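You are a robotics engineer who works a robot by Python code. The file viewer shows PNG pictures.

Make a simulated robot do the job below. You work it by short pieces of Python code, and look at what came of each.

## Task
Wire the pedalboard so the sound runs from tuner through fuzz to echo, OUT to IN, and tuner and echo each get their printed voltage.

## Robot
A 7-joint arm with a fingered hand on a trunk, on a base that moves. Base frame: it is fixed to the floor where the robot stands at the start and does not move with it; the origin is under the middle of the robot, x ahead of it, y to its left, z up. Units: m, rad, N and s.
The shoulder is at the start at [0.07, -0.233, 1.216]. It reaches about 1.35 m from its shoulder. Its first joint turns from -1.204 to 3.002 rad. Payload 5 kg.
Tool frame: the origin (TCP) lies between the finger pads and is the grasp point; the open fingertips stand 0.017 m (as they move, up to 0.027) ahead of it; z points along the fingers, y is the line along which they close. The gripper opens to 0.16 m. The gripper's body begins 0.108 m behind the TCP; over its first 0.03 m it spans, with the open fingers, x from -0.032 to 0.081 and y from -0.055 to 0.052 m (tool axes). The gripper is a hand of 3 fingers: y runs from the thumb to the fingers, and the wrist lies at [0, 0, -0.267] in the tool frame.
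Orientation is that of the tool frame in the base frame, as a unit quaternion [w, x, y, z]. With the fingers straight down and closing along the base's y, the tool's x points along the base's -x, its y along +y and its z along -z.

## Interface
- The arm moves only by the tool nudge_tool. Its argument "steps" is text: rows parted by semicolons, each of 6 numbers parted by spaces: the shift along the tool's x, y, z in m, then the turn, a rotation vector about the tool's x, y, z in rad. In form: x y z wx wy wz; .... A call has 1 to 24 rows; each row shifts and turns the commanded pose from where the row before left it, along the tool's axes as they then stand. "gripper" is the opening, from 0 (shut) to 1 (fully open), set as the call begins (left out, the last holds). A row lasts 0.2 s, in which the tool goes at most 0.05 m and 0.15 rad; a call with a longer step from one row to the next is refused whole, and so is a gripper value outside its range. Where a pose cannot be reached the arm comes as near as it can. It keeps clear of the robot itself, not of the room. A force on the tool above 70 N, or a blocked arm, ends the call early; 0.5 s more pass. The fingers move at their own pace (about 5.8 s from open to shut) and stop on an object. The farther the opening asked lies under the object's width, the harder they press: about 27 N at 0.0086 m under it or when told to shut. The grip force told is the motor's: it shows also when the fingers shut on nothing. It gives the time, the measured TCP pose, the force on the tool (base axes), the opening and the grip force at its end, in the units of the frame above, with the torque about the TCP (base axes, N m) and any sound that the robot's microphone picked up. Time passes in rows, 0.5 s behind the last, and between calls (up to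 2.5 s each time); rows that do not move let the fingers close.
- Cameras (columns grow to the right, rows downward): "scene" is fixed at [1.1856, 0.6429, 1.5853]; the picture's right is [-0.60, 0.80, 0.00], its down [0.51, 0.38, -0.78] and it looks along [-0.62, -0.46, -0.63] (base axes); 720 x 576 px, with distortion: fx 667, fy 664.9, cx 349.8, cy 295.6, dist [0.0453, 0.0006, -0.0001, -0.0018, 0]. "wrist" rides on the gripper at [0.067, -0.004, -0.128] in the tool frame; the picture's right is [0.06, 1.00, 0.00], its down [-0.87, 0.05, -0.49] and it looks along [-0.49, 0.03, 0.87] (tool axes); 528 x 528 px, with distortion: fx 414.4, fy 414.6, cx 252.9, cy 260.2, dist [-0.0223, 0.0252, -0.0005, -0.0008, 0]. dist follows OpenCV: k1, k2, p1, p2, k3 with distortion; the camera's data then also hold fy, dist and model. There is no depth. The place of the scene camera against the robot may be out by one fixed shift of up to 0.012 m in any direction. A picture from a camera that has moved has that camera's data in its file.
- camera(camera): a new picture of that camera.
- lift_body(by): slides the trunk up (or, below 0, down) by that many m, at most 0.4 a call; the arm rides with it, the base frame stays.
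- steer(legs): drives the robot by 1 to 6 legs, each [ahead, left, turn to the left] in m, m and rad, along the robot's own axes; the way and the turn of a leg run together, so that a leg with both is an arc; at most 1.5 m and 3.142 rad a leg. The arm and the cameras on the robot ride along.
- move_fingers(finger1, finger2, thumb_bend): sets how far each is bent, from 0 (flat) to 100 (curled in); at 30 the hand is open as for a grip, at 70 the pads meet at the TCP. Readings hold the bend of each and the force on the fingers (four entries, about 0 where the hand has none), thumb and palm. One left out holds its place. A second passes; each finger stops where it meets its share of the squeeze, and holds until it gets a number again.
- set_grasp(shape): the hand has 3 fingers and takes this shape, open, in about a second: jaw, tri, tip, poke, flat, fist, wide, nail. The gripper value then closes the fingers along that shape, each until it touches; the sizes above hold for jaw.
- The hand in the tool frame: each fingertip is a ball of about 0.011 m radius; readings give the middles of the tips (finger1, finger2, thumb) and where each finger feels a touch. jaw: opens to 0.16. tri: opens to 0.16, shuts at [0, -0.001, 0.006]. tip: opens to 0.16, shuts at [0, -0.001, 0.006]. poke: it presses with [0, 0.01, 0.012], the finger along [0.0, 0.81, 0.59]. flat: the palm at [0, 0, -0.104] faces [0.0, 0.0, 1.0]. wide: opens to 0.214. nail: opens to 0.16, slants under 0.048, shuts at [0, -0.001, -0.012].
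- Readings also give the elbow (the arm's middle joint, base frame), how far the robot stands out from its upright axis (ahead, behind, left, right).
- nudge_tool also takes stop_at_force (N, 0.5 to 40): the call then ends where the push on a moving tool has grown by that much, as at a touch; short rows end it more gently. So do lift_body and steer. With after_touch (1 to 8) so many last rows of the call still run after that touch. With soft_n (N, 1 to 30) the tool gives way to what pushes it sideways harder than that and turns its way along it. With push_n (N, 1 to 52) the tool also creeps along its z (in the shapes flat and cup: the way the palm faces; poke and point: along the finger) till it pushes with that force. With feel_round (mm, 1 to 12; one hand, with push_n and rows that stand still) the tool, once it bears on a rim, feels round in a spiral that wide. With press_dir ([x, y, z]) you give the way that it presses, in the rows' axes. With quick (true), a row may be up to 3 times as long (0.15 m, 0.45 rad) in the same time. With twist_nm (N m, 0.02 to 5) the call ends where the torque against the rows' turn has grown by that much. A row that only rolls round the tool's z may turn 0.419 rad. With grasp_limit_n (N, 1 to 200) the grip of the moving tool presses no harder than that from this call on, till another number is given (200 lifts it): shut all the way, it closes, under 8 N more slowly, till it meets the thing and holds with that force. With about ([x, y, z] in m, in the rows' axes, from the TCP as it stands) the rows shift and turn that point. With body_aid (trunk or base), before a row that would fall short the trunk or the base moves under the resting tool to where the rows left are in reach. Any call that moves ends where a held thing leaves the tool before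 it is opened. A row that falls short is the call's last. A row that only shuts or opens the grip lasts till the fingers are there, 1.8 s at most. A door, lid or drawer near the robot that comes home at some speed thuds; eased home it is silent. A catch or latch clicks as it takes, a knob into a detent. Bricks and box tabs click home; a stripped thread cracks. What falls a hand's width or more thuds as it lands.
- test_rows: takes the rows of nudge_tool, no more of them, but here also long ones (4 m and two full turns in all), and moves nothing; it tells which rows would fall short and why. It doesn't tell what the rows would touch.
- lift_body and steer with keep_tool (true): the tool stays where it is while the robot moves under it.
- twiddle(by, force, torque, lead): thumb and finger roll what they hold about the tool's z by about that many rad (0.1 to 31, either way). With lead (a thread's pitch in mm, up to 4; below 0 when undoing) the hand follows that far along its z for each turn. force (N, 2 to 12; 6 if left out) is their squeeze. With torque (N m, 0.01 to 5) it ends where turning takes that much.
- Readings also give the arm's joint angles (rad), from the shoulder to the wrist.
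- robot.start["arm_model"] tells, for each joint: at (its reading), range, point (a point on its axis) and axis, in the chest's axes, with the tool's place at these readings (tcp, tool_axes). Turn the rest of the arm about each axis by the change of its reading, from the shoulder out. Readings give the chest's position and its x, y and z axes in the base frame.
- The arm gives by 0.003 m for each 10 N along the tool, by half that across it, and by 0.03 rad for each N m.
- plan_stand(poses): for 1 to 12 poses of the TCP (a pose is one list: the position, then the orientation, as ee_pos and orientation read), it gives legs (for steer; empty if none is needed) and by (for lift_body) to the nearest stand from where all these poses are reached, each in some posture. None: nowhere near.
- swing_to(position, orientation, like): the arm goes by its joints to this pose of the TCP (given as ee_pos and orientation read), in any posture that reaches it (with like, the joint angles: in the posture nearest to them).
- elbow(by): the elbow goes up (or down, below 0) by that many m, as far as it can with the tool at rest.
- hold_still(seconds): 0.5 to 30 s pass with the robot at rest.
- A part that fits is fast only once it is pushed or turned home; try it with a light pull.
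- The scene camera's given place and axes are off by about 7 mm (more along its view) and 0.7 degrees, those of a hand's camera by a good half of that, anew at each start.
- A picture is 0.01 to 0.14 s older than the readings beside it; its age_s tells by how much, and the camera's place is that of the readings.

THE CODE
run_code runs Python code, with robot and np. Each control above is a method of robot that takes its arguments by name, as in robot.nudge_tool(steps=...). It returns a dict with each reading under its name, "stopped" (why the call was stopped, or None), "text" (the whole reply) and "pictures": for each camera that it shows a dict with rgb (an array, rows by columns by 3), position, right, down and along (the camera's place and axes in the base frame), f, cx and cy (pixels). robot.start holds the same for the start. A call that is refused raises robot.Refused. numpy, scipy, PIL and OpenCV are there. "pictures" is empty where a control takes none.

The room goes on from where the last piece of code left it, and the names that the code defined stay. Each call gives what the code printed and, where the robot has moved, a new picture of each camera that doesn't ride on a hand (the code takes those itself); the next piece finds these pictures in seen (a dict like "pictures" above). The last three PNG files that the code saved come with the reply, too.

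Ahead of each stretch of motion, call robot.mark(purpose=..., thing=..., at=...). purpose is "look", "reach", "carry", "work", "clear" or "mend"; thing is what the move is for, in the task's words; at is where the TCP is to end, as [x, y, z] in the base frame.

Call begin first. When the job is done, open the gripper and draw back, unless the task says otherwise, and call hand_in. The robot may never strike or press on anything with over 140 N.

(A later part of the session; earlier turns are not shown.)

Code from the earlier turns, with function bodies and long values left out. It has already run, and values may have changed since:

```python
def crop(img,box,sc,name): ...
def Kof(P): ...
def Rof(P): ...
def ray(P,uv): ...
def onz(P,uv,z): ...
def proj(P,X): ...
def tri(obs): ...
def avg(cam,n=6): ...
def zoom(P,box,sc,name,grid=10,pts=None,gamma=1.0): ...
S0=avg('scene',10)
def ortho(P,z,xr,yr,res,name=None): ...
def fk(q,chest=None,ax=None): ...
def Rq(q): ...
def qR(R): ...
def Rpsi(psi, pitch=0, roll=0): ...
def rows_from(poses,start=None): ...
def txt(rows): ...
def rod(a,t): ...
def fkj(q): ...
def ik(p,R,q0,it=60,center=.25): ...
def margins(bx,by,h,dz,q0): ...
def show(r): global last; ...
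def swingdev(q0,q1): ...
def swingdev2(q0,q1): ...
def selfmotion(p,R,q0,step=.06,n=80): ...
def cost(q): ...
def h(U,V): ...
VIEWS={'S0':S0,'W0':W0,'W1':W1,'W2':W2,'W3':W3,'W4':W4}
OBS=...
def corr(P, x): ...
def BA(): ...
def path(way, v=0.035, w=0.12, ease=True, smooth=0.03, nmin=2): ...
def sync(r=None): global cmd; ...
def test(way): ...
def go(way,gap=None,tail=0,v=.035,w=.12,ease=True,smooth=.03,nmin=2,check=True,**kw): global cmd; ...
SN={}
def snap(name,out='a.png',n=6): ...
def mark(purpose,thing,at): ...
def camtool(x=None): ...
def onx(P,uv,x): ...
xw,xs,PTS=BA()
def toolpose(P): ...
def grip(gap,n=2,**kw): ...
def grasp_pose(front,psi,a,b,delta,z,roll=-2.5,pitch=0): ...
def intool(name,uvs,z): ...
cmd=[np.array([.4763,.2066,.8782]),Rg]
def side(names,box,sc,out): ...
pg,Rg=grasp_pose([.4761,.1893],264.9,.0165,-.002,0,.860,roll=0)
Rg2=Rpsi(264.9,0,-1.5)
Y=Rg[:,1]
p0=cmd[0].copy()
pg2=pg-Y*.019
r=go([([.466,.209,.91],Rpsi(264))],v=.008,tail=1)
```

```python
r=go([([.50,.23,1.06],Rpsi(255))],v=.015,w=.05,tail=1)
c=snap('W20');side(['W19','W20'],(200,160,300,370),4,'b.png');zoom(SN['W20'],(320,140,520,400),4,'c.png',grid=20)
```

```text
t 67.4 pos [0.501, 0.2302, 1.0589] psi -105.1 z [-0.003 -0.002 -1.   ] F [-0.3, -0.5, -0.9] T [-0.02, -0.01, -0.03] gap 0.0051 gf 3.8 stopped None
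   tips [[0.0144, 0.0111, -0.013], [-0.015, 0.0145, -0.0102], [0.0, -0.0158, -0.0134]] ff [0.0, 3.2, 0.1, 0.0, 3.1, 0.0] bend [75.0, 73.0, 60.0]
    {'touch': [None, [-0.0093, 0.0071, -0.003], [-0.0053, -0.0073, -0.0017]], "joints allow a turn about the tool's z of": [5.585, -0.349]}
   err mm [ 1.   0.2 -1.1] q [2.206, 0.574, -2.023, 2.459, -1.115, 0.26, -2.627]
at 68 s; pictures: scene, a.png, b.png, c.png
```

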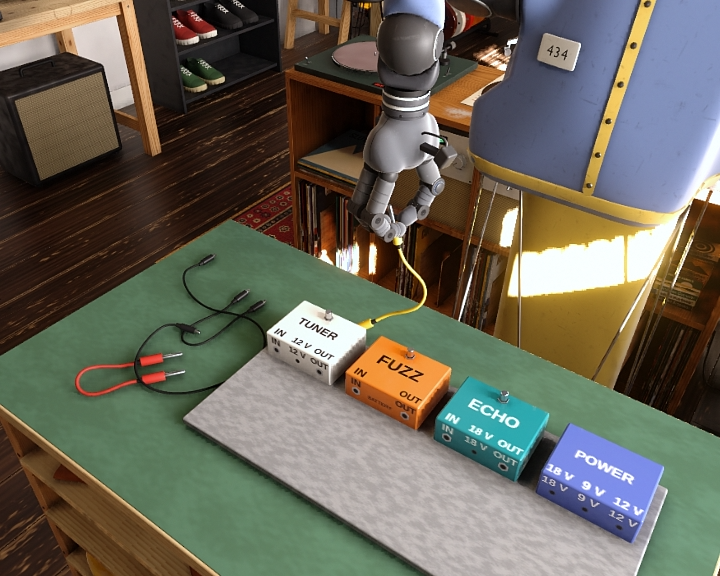

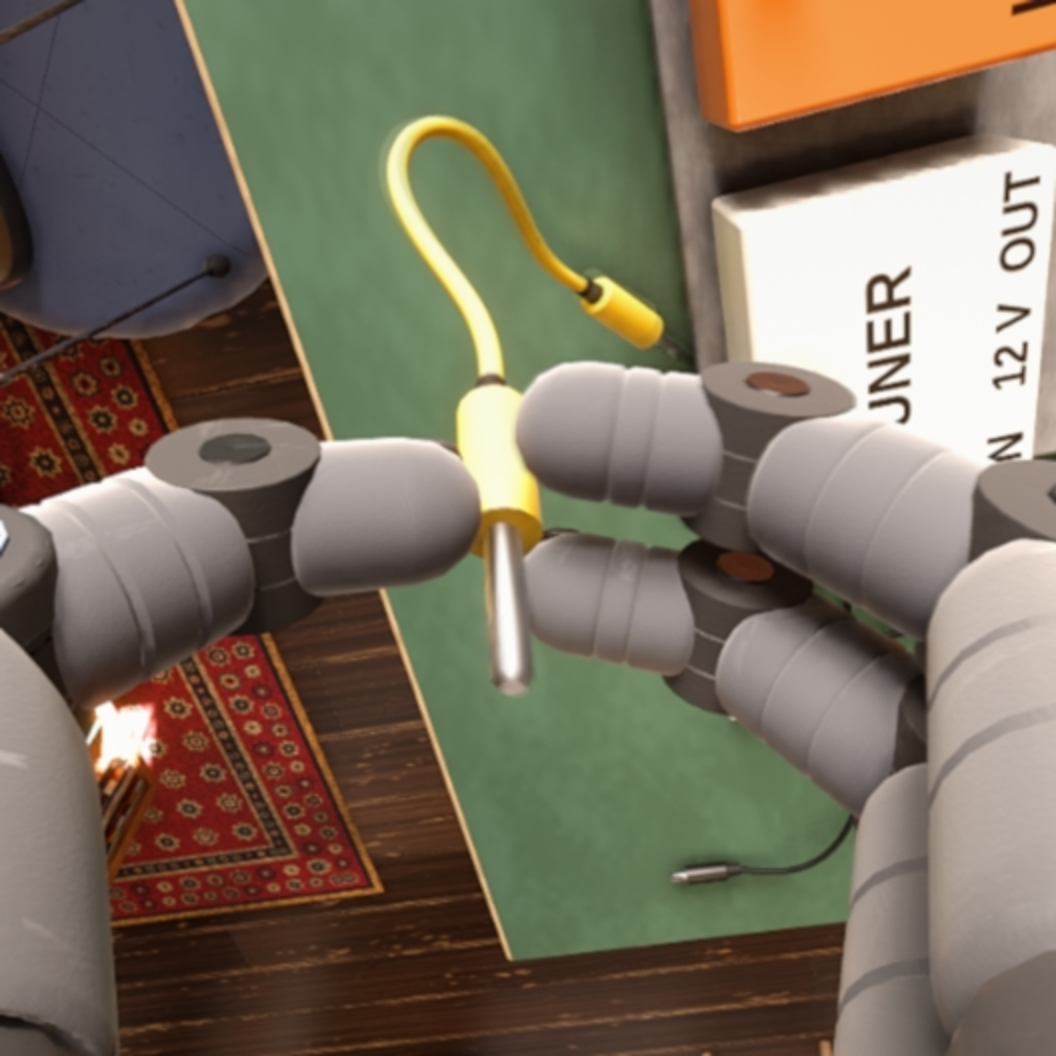

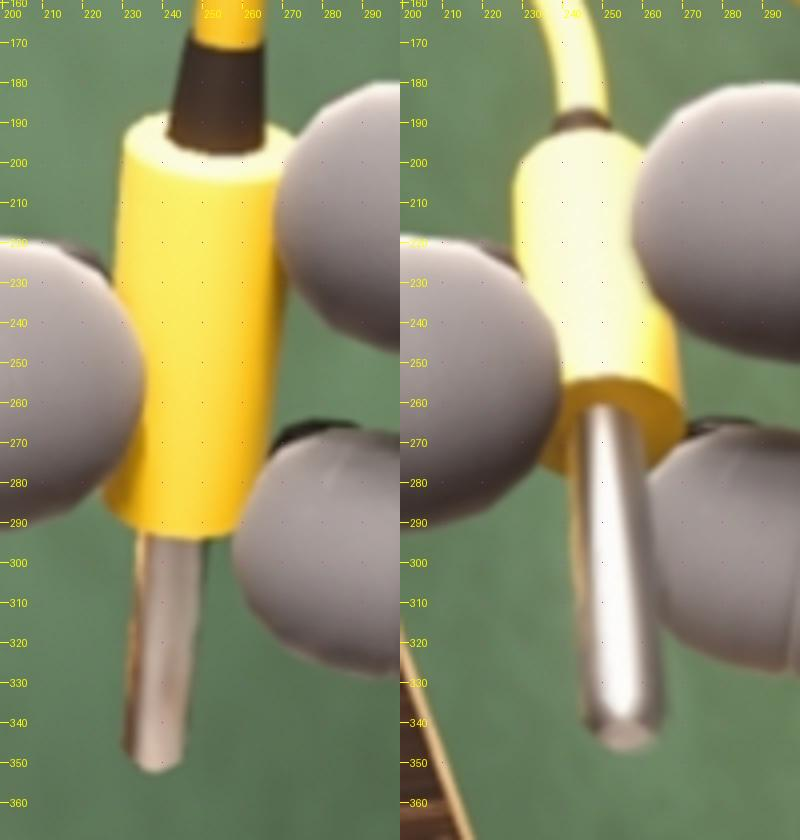

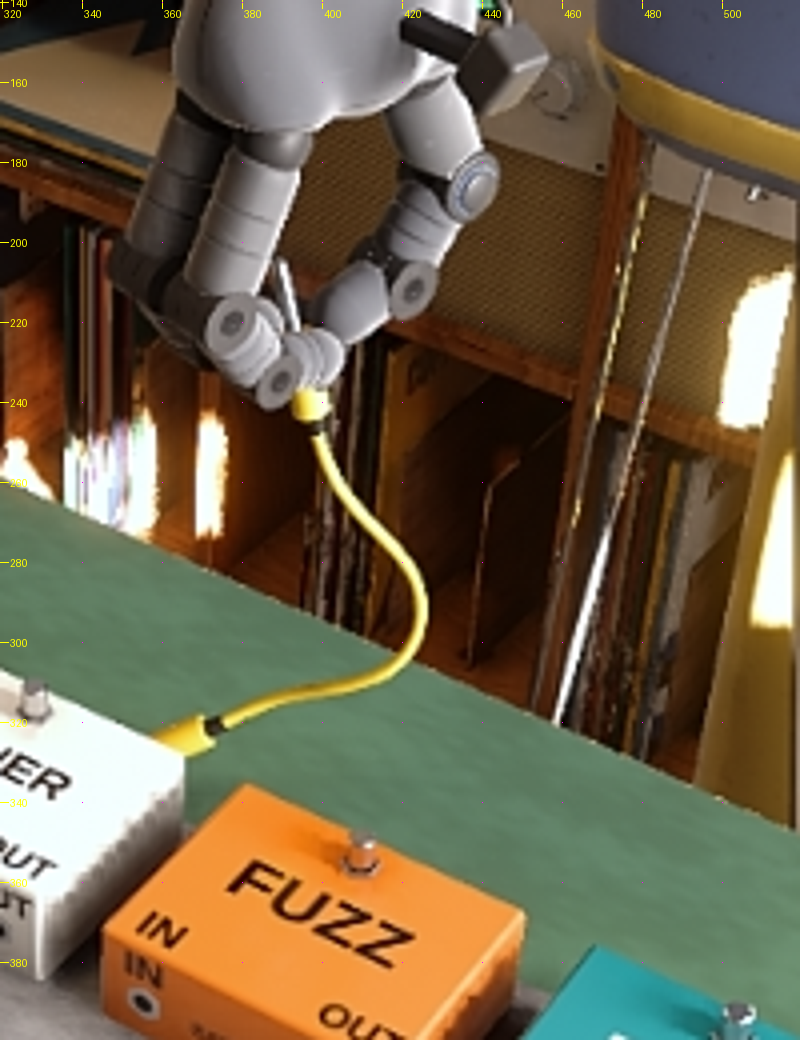

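```python
c=snap('W21');side(['W20','W21'],(200,160,300,370),4,'b.png')
cs=corr(SN['W21'],xs)
print(tri([(c,h(593,291)),(cs,(373,321))]),tri([(c,h(490,378)),(cs,(399,247))]),tri([(c,h(512,686)),(cs,(389.5,205))]))
```

```text
(array([0.5273, 0.2136, 0.8932]), [0.0, 0.0]) (array([0.4996, 0.2369, 1.0305]), [0.0008, 0.0008]) (array([0.4994, 0.2151, 1.0952]), [0.0007, 0.0007])
at 68 s; pictures: a.png, b.png
```

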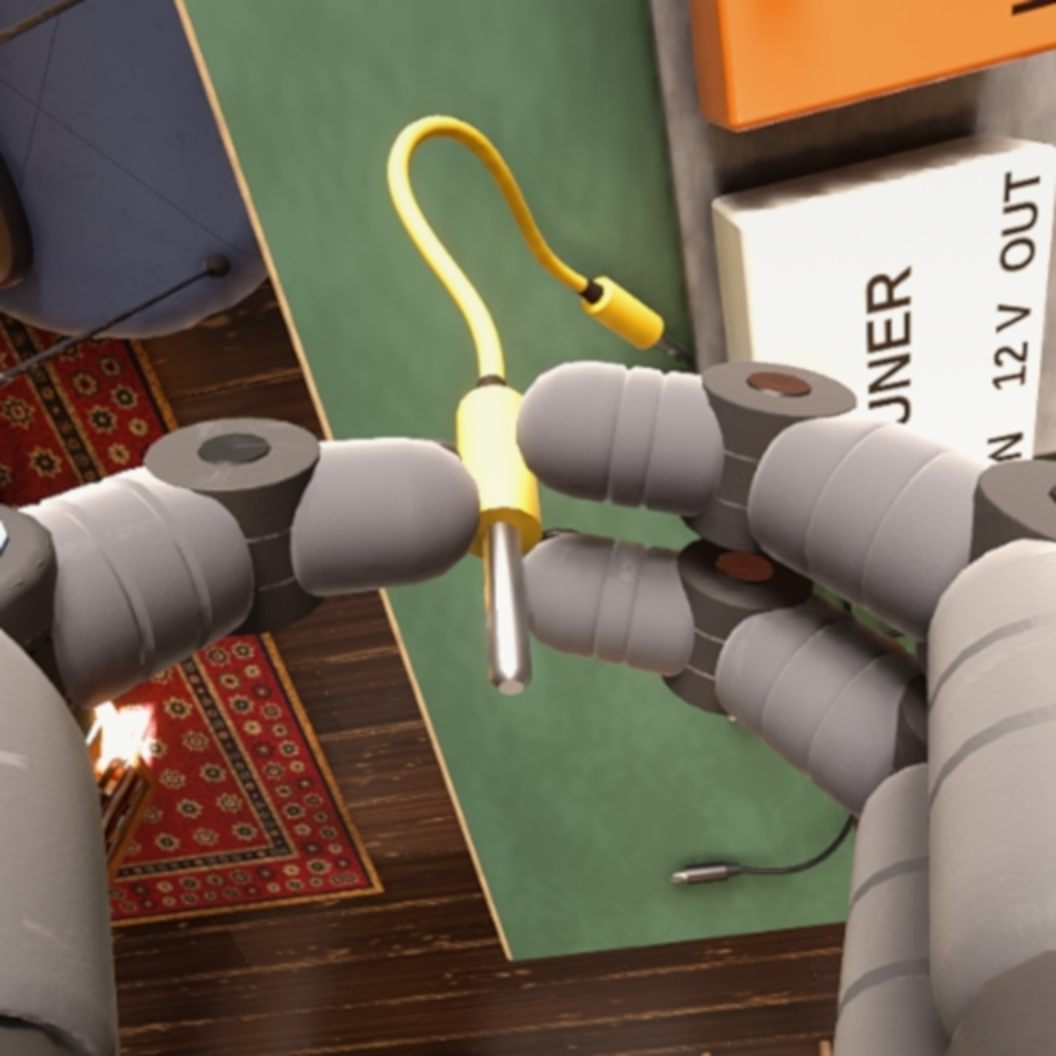

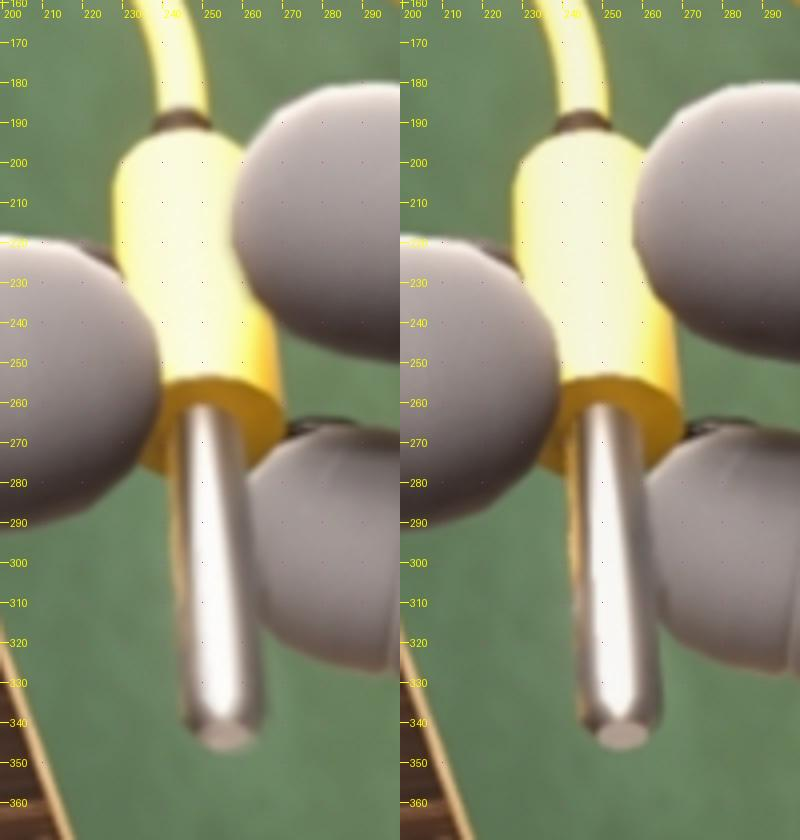

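```python
print(test([([.515,.255,1.17],Rpsi(240)),([.72,.28,1.17],Rpsi(185)),([.76,.39,1.12],Rpsi(165))]))
mark('carry','yellow patch lead',[.75,.42,.90])
r=go([([.505,.238,1.12],Rpsi(250)),([.515,.255,1.17],Rpsi(240))],v=.012,w=.04,tail=2)
c=snap('W22');side(['W21','W22'],(200,160,300,370),4,'b.png');zoom(SN['W22'],(320,100,520,400),3.5,'c.png',grid=20)
```

```text
every row is in reach
t 70.6 pos [0.5148, 0.2542, 1.1692] psi -120.3 z [-0.003 -0.006 -1.   ] F [0.3, 0.4, -1.0] T [0.0, 0.0, 0.02] gap 0.0053 gf 4.3 stopped None
   tips [[0.0156, 0.0121, -0.0129], [-0.0155, 0.013, -0.0113], [0.0, -0.0163, -0.0132]] ff [0.0, 2.4, 0.1, 0.0, 2.4, 0.0] bend [74.0, 73.0, 60.0]
    {'mean force': [-0.47, -0.27, -0.74], 'touch': [None, [-0.0093, 0.0056, -0.0011], [-0.0048, -0.0068, -0.0027]], "joints allow a turn about the tool's z of": [5.411, -0.524]}
   err mm [-0.2 -0.8 -0.8] q [2.351, 0.567, -1.92, 2.375, -1.161, 0.506, -2.389]
at 72 s; pictures: scene, a.png, b.png, c.png
```

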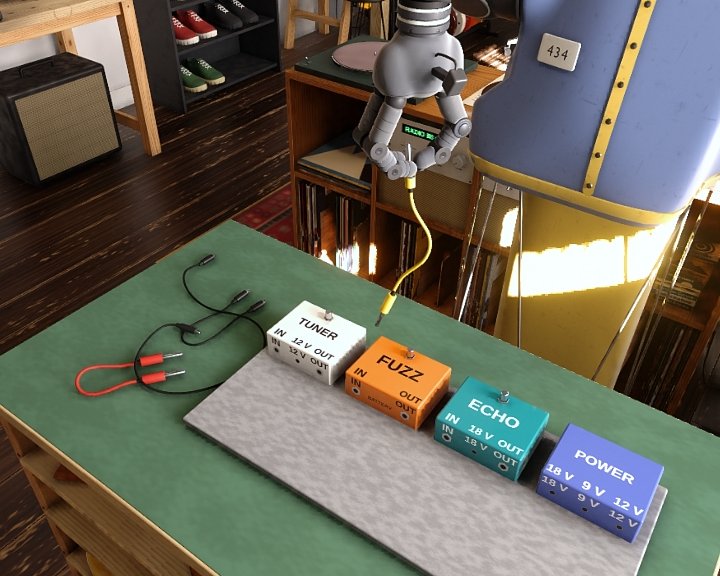

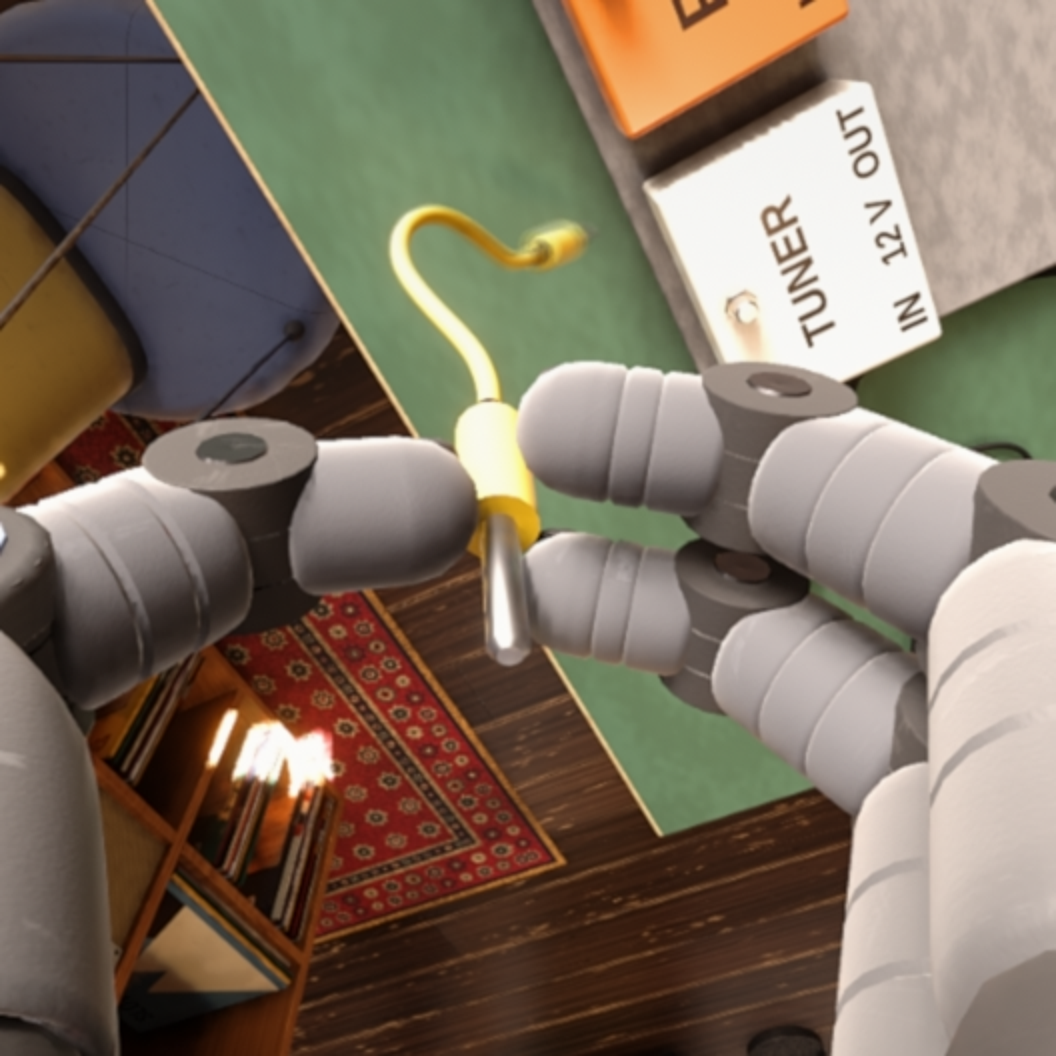

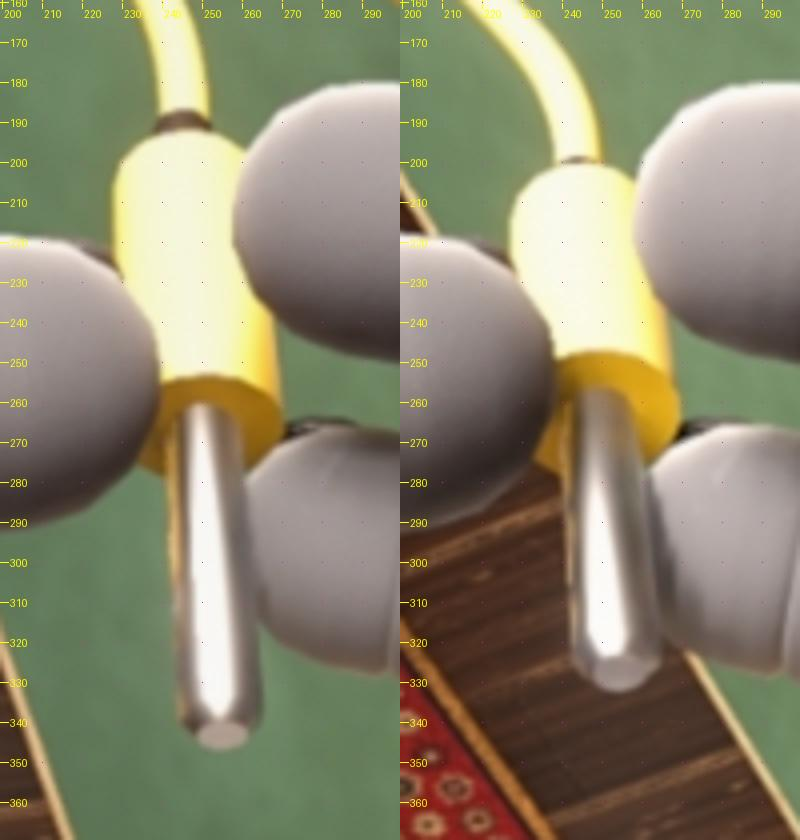

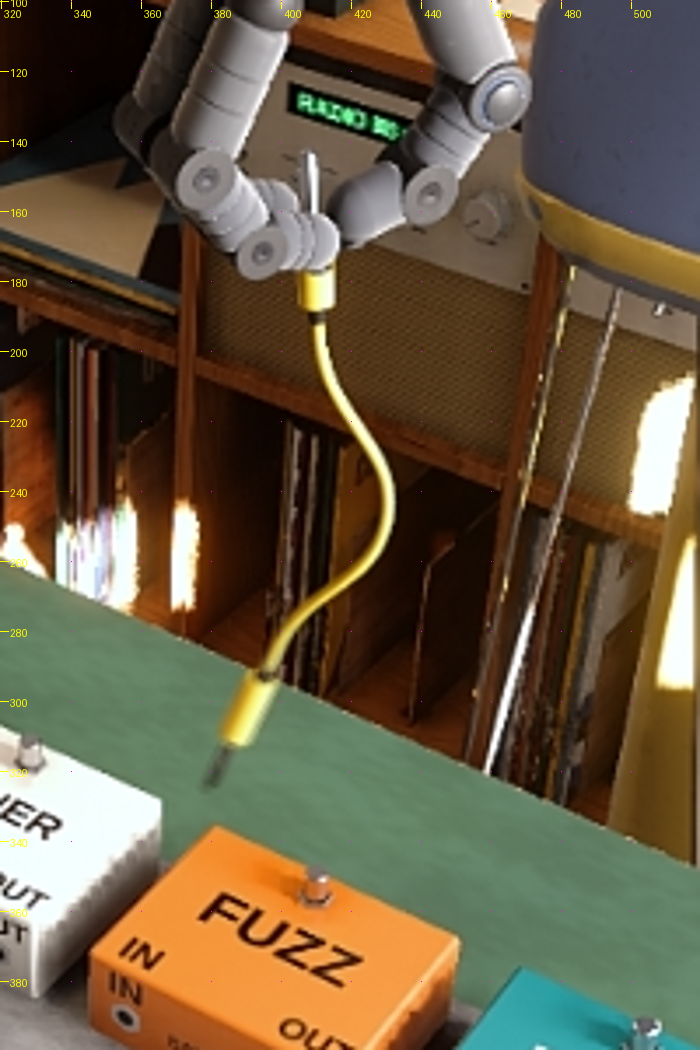

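```python
c=snap('W23');cs=corr(SN['W23'],xs);zoom(SN['W23'],(350,220,450,340),8,'b.png');zoom(VIEWS['W23'],(180,90,320,160),8,'a.png')
print(tri([(c,h(594,231)),(cs,(378.5,324.5))]),tri([(c,h(535,253)),(cs,(395,293))]),tri([(c,h(408,222)),(cs,(429.5,246))]))
```

```text
(array([0.5444, 0.2317, 0.9086]), [0.0031, 0.0031]) (array([0.5209, 0.2448, 0.962 ]), [0.002, 0.002]) (array([0.5003, 0.2856, 1.0533]), [0.0006, 0.0006])
at 74 s; pictures: b.png, a.png
```

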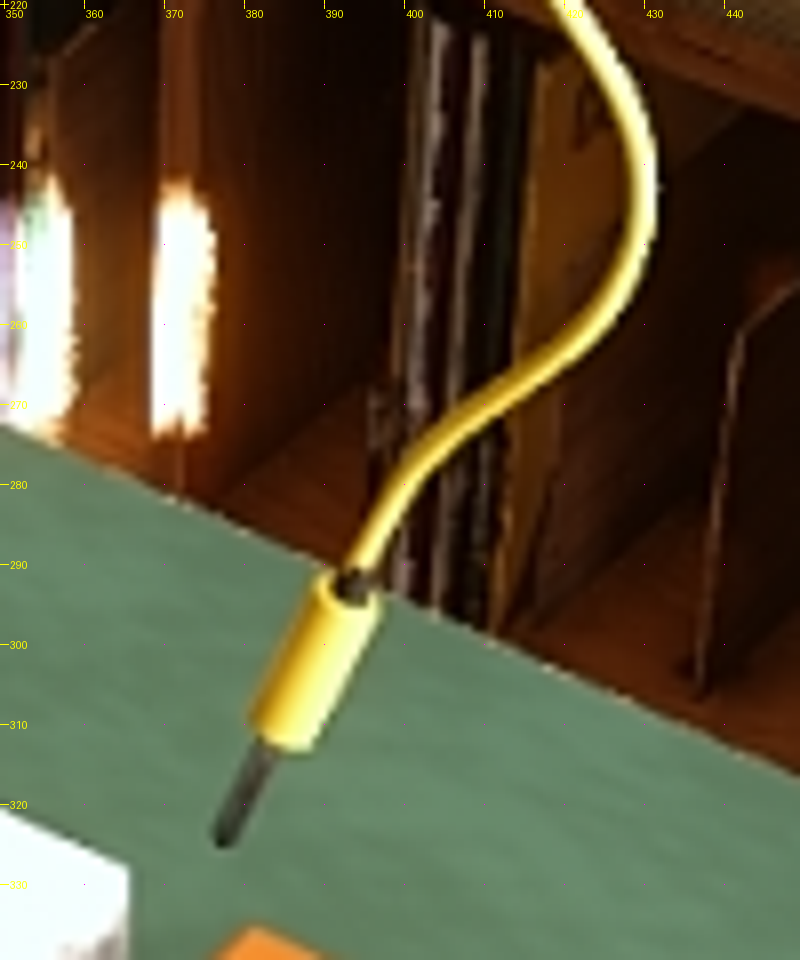

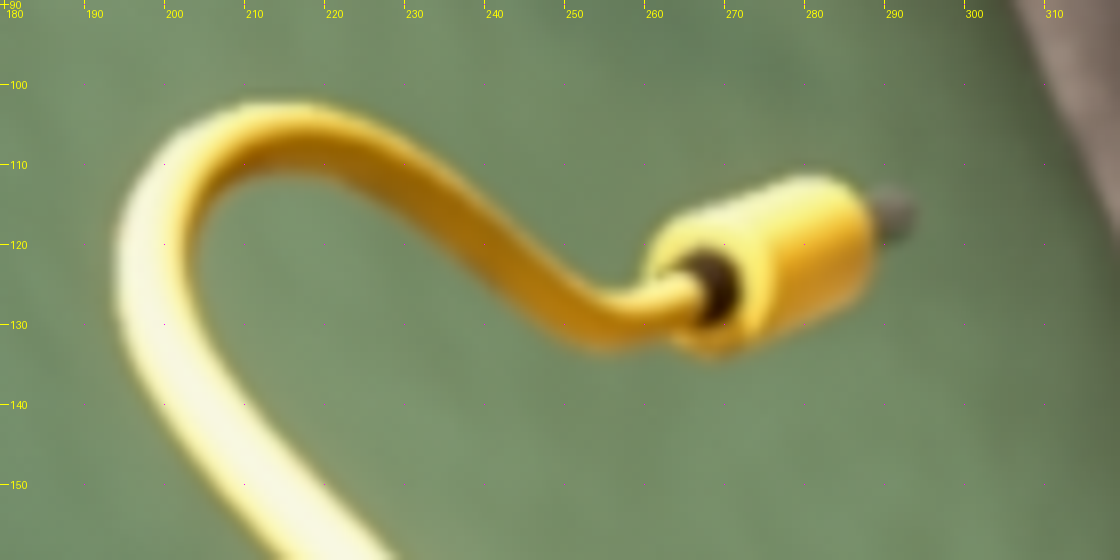

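```python
way=[([.525,.26,1.22],Rpsi(228)),([.73,.31,1.22],Rpsi(150)),([.745,.355,1.16],Rpsi(125))]
r=go(way,v=.018,w=.09,tail=1,smooth=.05)
c=snap('W24');zoom(SN['W24'],(250,150,500,480),3.5,'c.png',grid=20)
```

```text
t 77.4 pos [0.6465, 0.2909, 1.2195] psi -179.1 z [ 0.002  0.    -1.   ] F [-0.3, 0.0, -0.4] T [-0.01, -0.02, -0.01] gap 0.0048 gf 3.6 stopped None
   tips [[0.0151, 0.0117, -0.0126], [-0.0155, 0.013, -0.0113], [0.0004, -0.0148, -0.0128]] ff [0.0, 3.0, 0.1, 0.0, 3.0, 0.0] bend [74.0, 73.0, 60.0]
    {'touch': [None, [-0.0087, 0.0062, -0.0027], [-0.0042, -0.0073, -0.0028]], "joints allow a turn about the tool's z of": [4.538, -1.396]}
t 81.2 pos [0.7445, 0.3548, 1.1589] psi 125.0 z [ 0.001  0.002 -1.   ] F [0.2, -0.6, -0.3] T [0.03, -0.02, 0.01] gap 0.004 gf 3.6 stopped None
   tips [[0.0151, 0.0117, -0.0126], [-0.0155, 0.013, -0.0113], [0.0004, -0.0148, -0.0128]] ff [0.1, 3.1, 0.0, 0.0, 3.2, 0.1] bend [74.0, 73.0, 60.0]
    {'touch': [None, [-0.0088, 0.0065, -0.0026], [-0.0048, -0.0065, -0.0027]], "joints allow a turn about the tool's z of": [3.84, -2.443]}
   err mm [-0.5 -0.2 -1.1] q [2.208, 0.298, -2.023, 1.784, -1.19, 0.529, -0.73]
at 82 s; pictures: scene, a.png, c.png
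```

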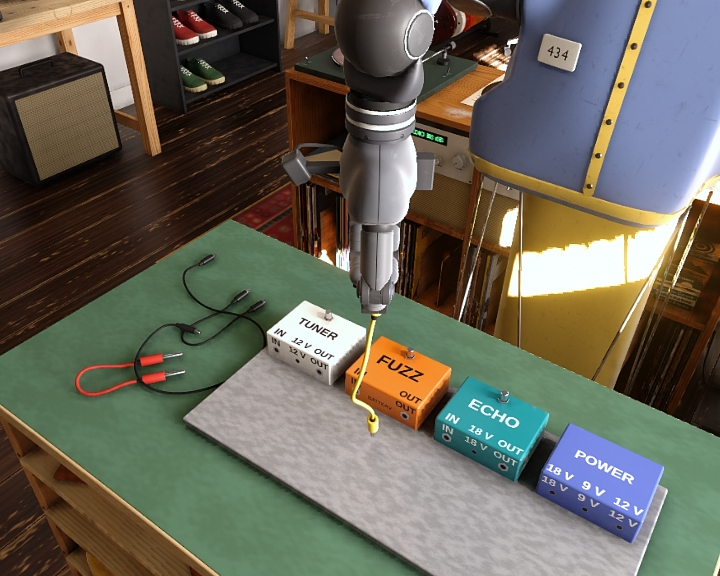

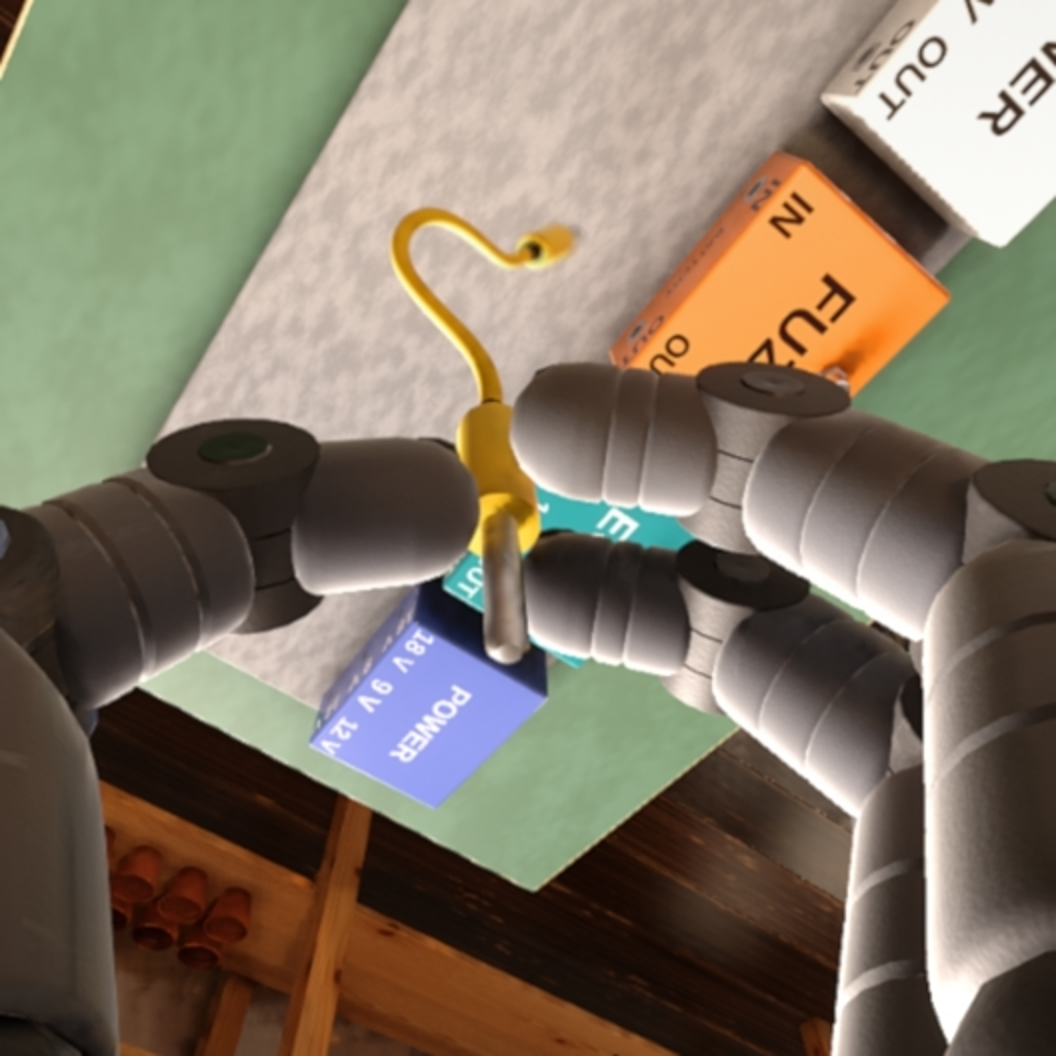

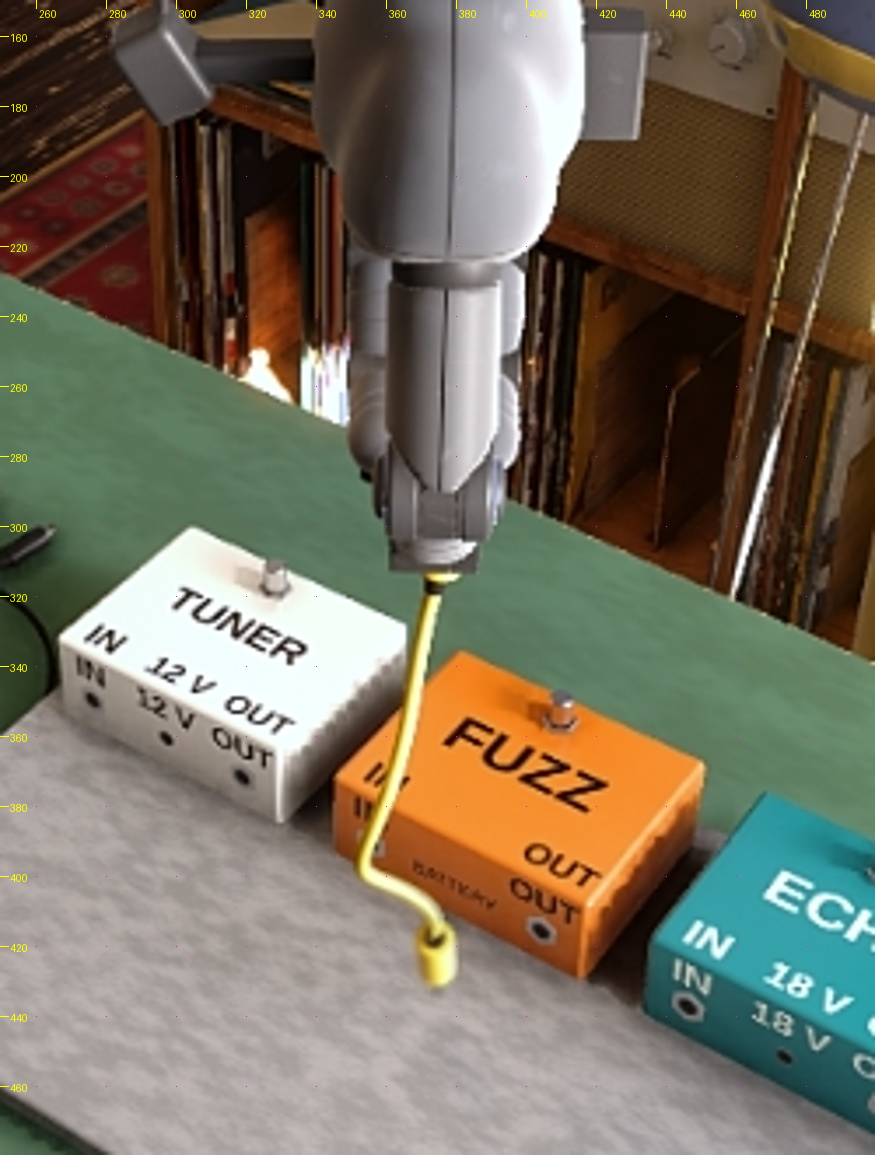

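```python
way=[([.745,.365,1.13],Rpsi(126)),([.755,.385,1.05],Rpsi(135)),([.755,.405,.99],Rpsi(150))]
r=go(way,v=.016,w=.06,tail=0)
c=snap('W25');zoom(SN['W25'],(280,250,520,520),4,'c.png',grid=20)
```

```text
t 85.6 pos [0.7545, 0.4032, 0.9887] psi 149.9 z [ 0.001 -0.004 -1.   ] F [-1.1, 0.7, 0.0] T [0.0, 0.02, 0.02] gap 0.0047 gf 3.3 stopped None
   tips [[0.0151, 0.0117, -0.0126], [-0.0155, 0.013, -0.0113], [0.0004, -0.0148, -0.0128]] ff [0.0, 3.5, 0.0, 0.0, 3.5, 0.1] bend [74.0, 73.0, 60.0]
    {'touch': [None, [-0.0084, 0.0067, -0.0015], [-0.0051, -0.0072, -0.0013]], "joints allow a turn about the tool's z of": [4.189, -2.094]}
   err mm [-0.5 -1.8 -1.3] q [2.026, 0.178, -2.129, 1.745, -1.03, 0.347, -1.079]
at 86 s; pictures: scene, a.png, c.png
```

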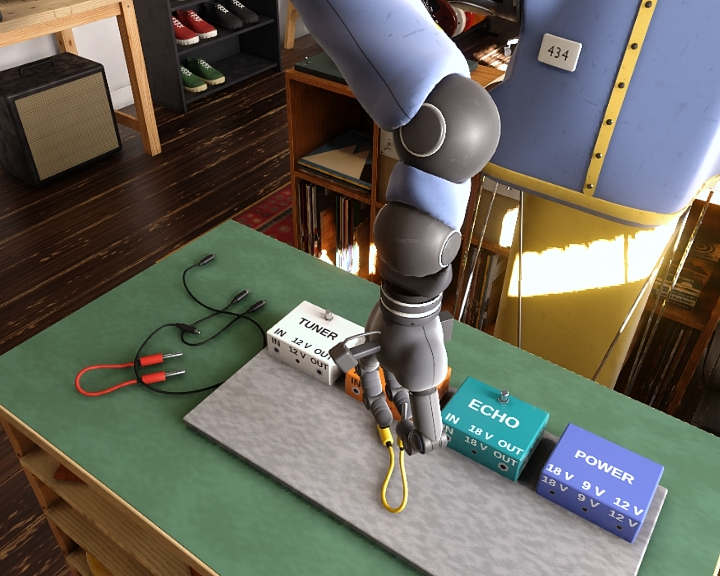

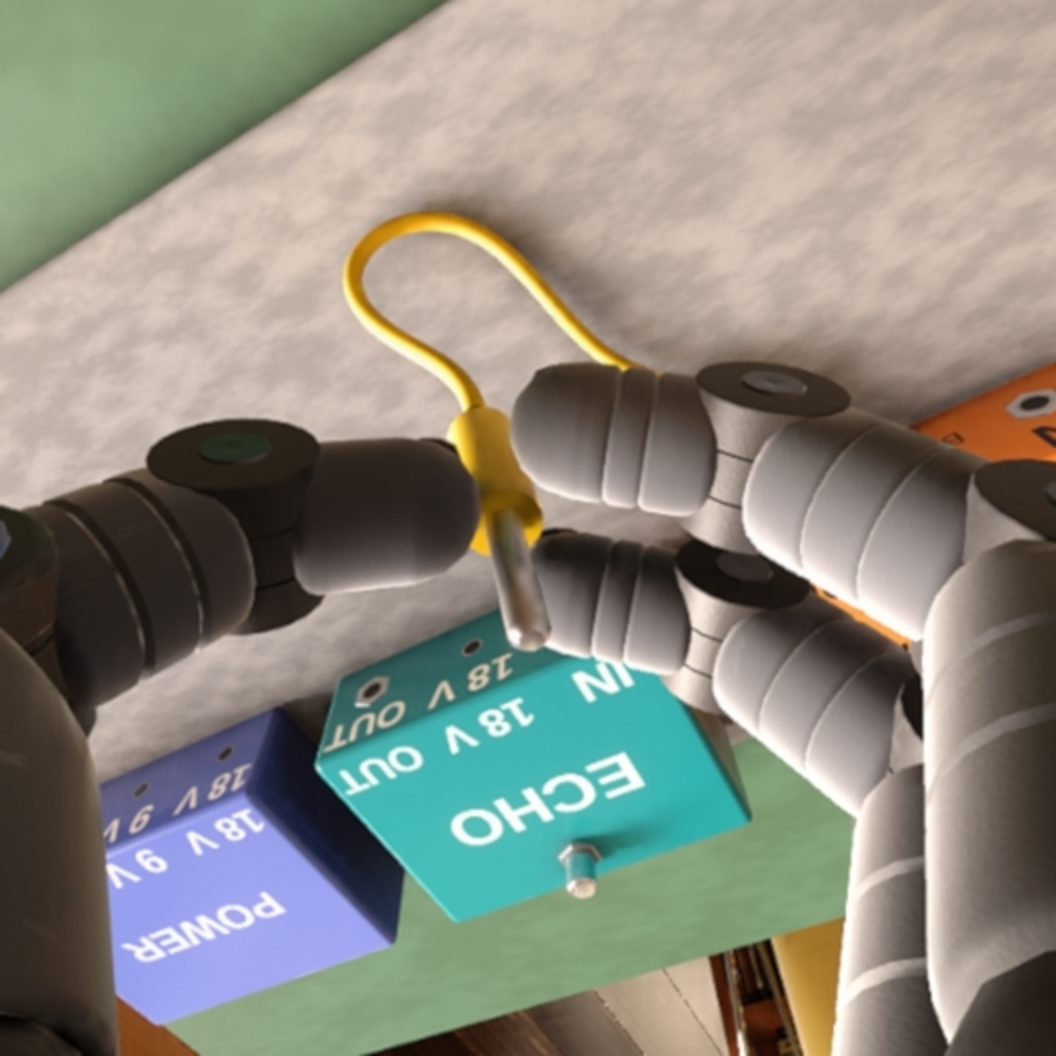

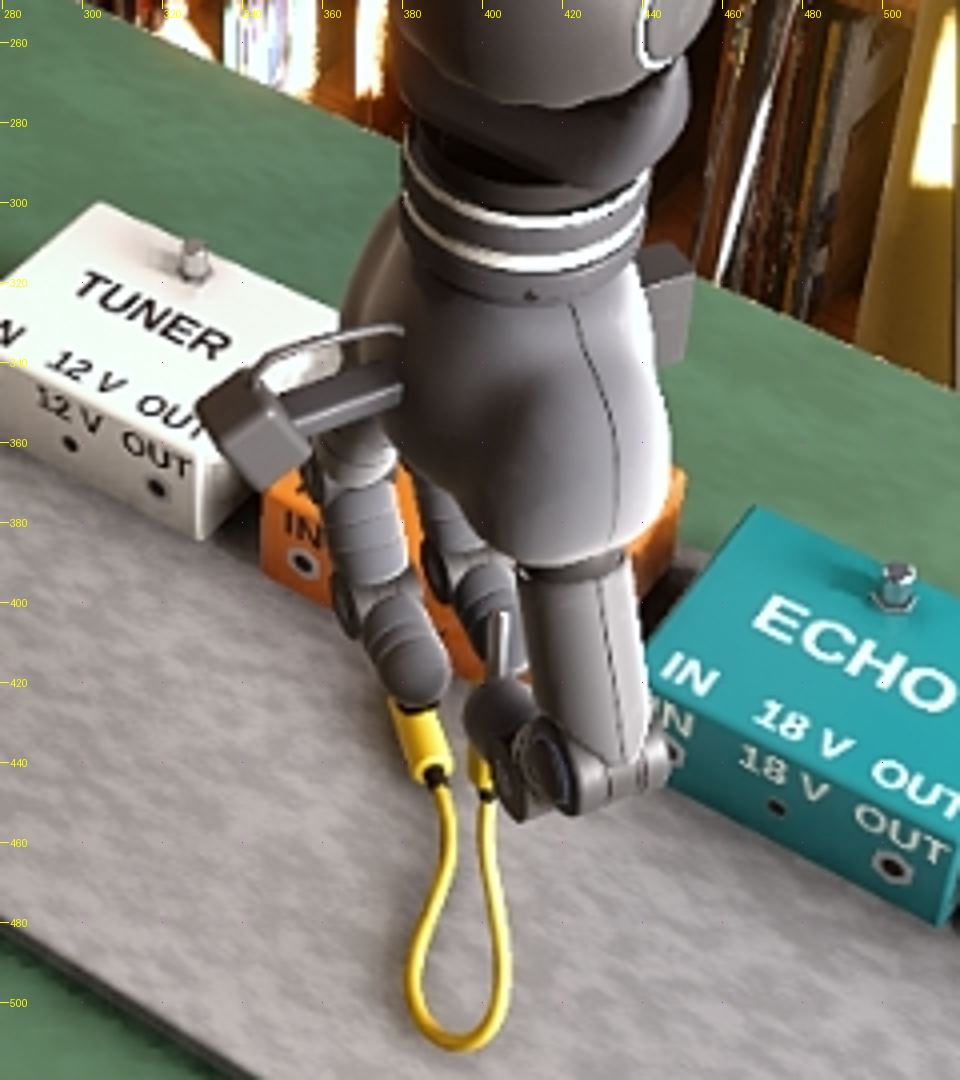

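```python
c=snap('W25',None);cs=corr(SN['W25'],xs)
def blob(P,uv,rad=7,it=3):
    g=P['rgb'].astype(float).max(2);u,v=uv
    for k in range(it):
        U,V=np.meshgrid(np.arange(int(u-rad),int(u+rad+2)),np.arange(int(v-rad),int(v+rad+2)));m=(U-u)**2+(V-v)**2<=rad**2
        a=g[V,U];l=a[m].min();ring=np.median(a[m&((U-u)**2+(V-v)**2>=(rad-1.5)**2)]);w=np.clip((l+.7*(ring-l)-a)/(.4*(ring-l)),0,1)*m
        u,v=(U*w).sum()/w.sum(),(V*w).sum()/w.sum()
    return (round(u,2),round(v,2))
hs=dict(tIN=(276.2,349.4),tP=(297.1,360.5),tOUT=(318.6,371.5),fIN=(355.2,390.3),fOUT=(404,415.3),eIN=(446,437.2),eP=(473.5,451.5),eOUT=(502.5,466.3),p18=(551.8,491.8),p9=(584,509),p12=(618.7,526.9))
for k,uv in hs.items(): OBS['S0'][k]=blob(S0,uv,3.8);print(k,uv,OBS['S0'][k])
OBS['S0'].update(swE=(504,392.5),EB=(520,460.5),EC=(548.8,413),ED=(468,375.5),PA=(541.5,470.5),PB=(641.5,521.5),PC=(663.5,466),PD=(569,422),FB=(417.5,408.5))
W25=VIEWS['W25'];W24=VIEWS['W24']
OBS['W25']=dict(fIN=blob(W25,h(1036,403),7),eP=blob(W25,h(473,648),6),eOUT=blob(W25,h(373,691),6),p18=blob(W25,h(226,751),5),p9=blob(W25,h(142,790),5),swE=h(583,888),EB=h(317,765),EC=h(458,921),ED=h(750,818),PA=h(248,797),PD=h(391,941))
OBS['W24']=dict(fIN=h(757,187),fOUT=h(638,329),tOUT=h(870,52),TB=h(826,101),TC=h(1002,246),FA=h(803,161),FD=h(949,296),PB=h(311,742),PC=h(436,807),PD=h(547,697))
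OBS['W4'].update(tOUT=(173,99.3),tP=(222.3,100.6),tIN=(272,102.3),fIN=(94,97.2))
xw,xs,PTS=BA();CT=camtool(xw);print(CT['position'])
for k,v in PTS.items(): print(k,v)
c=corr(W25,xw);cs=corr(SN['W25'],xs)
print(onz(cs,(387.3,441.5),.881),onz(cs,(382.5,426),.881),tri([(c,h(385,222)),(cs,(393,511))]),tri([(c,h(476,410)),(cs,(401,448))]),tri([(c,h(527,632)),(cs,(404.5,403))]))
```

```text
tIN (276.2, 349.4) (np.float64(275.99), np.float64(349.6))
tP (297.1, 360.5) (np.float64(297.07), np.float64(360.52))
tOUT (318.6, 371.5) (np.float64(318.62), np.float64(371.56))
fIN (355.2, 390.3) (np.float64(355.3), np.float64(390.55))
fOUT (404, 415.3) (np.float64(404.04), np.float64(415.53))
eIN (446, 437.2) (np.float64(445.91), np.float64(437.47))
eP (473.5, 451.5) (np.float64(473.63), np.float64(451.6))
eOUT (502.5, 466.3) (np.float64(502.62), np.float64(466.58))
p18 (551.8, 491.8) (np.float64(551.68), np.float64(492.07))
p9 (584, 509) (np.float64(584.16), np.float64(508.96))
p12 (618.7, 526.9) (np.float64(618.86), np.float64(527.05))
code18:27: RuntimeWarning: invalid value encountered in sqrt
  sd=np.sqrt(np.diag(np.linalg.inv(s.jac.T@s.jac)))
rms 1.3449328072192714 
wrist [ 0.0027  0.0022  0.001  -0.005  -0.0124  0.0013] [0.001  0.0015 0.0023 0.0019 0.0025 0.002 ] 
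scene [ 0.0012  0.0029 -0.0141 -0.0014  0.0097 -0.0005] [0.0036 0.0043 0.0038 0.004  0.0035 0.003 ]
[ 0.0643 -0.0011 -0.1272]
EB [0.6582 0.5223 0.9188]
EC [0.5653 0.5199 0.9188]
ED [0.5696 0.4028 0.9186]
FA [0.6666 0.2612 0.9206]
FB [0.9718 0.5367 1.3097]
FD [0.5739 0.2588 0.9201]
L1 [ 0.5209 -0.148   0.8653]
L2 [ 0.6898 -0.0123  0.8636]
PA [0.6578 0.5496 0.9212]
PB [0.6538 0.6665 0.9182]
PC [0.5621 0.6642 0.9189]
PD [0.5668 0.5477 0.9201]
R1 [0.7427 0.0035 0.867 ]
R2 [0.7663 0.0359 0.8671]
S1 [ 0.5637 -0.0224  0.8672]
S2 [0.5666 0.018  0.8647]
TA [0.6698 0.1168 0.9216]
TB [0.6674 0.2347 0.9193]
TC [0.5737 0.2312 0.9193]
TD [0.5769 0.1138 0.9192]
Y1 [0.4712 0.1525 0.8661]
Y1f [0.473  0.1816 0.867 ]
Y1r [0.4751 0.2139 0.8672]
Y2 [0.5112 0.1495 0.866 ]
Y2r [0.5151 0.2111 0.8667]
bBL [0.5681 0.1024 0.8639]
bFL [0.8349 0.1082 0.8737]
eIN [1.5299 0.7947 2.0311]
eOUT [0.6606 0.504  0.8938]
eP [0.6616 0.4638 0.8938]
fIN [0.6666 0.2789 0.8936]
fOUT [0.6633 0.3587 0.8922]
p12 [0.8772 0.6498 1.1797]
p18 [0.6589 0.5682 0.8942]
p9 [0.6581 0.6082 0.8946]
swE [0.5828 0.4614 0.9353]
swF [0.5875 0.3171 0.9356]
swT [0.5911 0.1722 0.9334]
tIN [0.6707 0.1356 0.8949]
tOUT [0.6688 0.2146 0.8968]
tP [0.6697 0.1756 0.8945]
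tab [ 0.9603 -0.2214  0.8603]
[0.7057 0.3604 0.881 ] [0.6877 0.3405 0.881 ] (array([0.7904, 0.4232, 0.8819]), [0.0017, 0.0017]) (array([0.757 , 0.4092, 0.9564]), [0.001, 0.001]) (array([0.7463, 0.4035, 1.0216]), [0.0006, 0.0006])
at 86 s; pictures: none, as the robot has not moved
```

```python
SINGLE={k:OBS['S0'].pop(k) for k in ('FB','eIN','p12')}
xw,xs,PTS=BA();CT=camtool(xw)
mark('carry','yellow patch lead',[.76,.43,.89])
way=[([.79,.375,1.095],Rpsi(112)),([.825,.355,1.08],Rpsi(102)),([.825,.36,1.02],Rpsi(110))]
r=go(way,v=.018,w=.09,tail=0,smooth=.06)
c=snap('W26');zoom(SN['W26'],(220,280,460,560),4,'c.png',grid=20)
```

```text
rms 1.357253009690015 
wrist [ 0.0027  0.0022  0.001  -0.005  -0.0124  0.0013] [0.001  0.0015 0.0023 0.0019 0.0025 0.002 ] 
scene [ 0.0012  0.0029 -0.0141 -0.0014  0.0097 -0.0005] [0.0036 0.0043 0.0038 0.004  0.0035 0.003 ]
t 89.3 pos [0.8255, 0.3587, 1.0186] psi 110.0 z [-0.001 -0.002 -1.   ] F [-0.2, 0.2, -0.8] T [-0.01, -0.01, -0.01] gap 0.0041 gf 3.4 stopped None
   tips [[0.0151, 0.0117, -0.0126], [-0.0155, 0.013, -0.0113], [0.0004, -0.0148, -0.0128]] ff [0.0, 3.0, 0.1, 0.0, 3.1, 0.0] bend [74.0, 73.0, 60.0]
    {'touch': [None, [-0.0089, 0.0055, -0.0014], [-0.0046, -0.0066, -0.0022]], "joints allow a turn about the tool's z of": [3.665, -2.618]}
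   err mm [ 0.5 -1.3 -1.4] q [2.0, 0.23, -2.091, 1.593, -1.141, 0.398, -0.578]
at 89 s; pictures: scene, a.png, c.png
```

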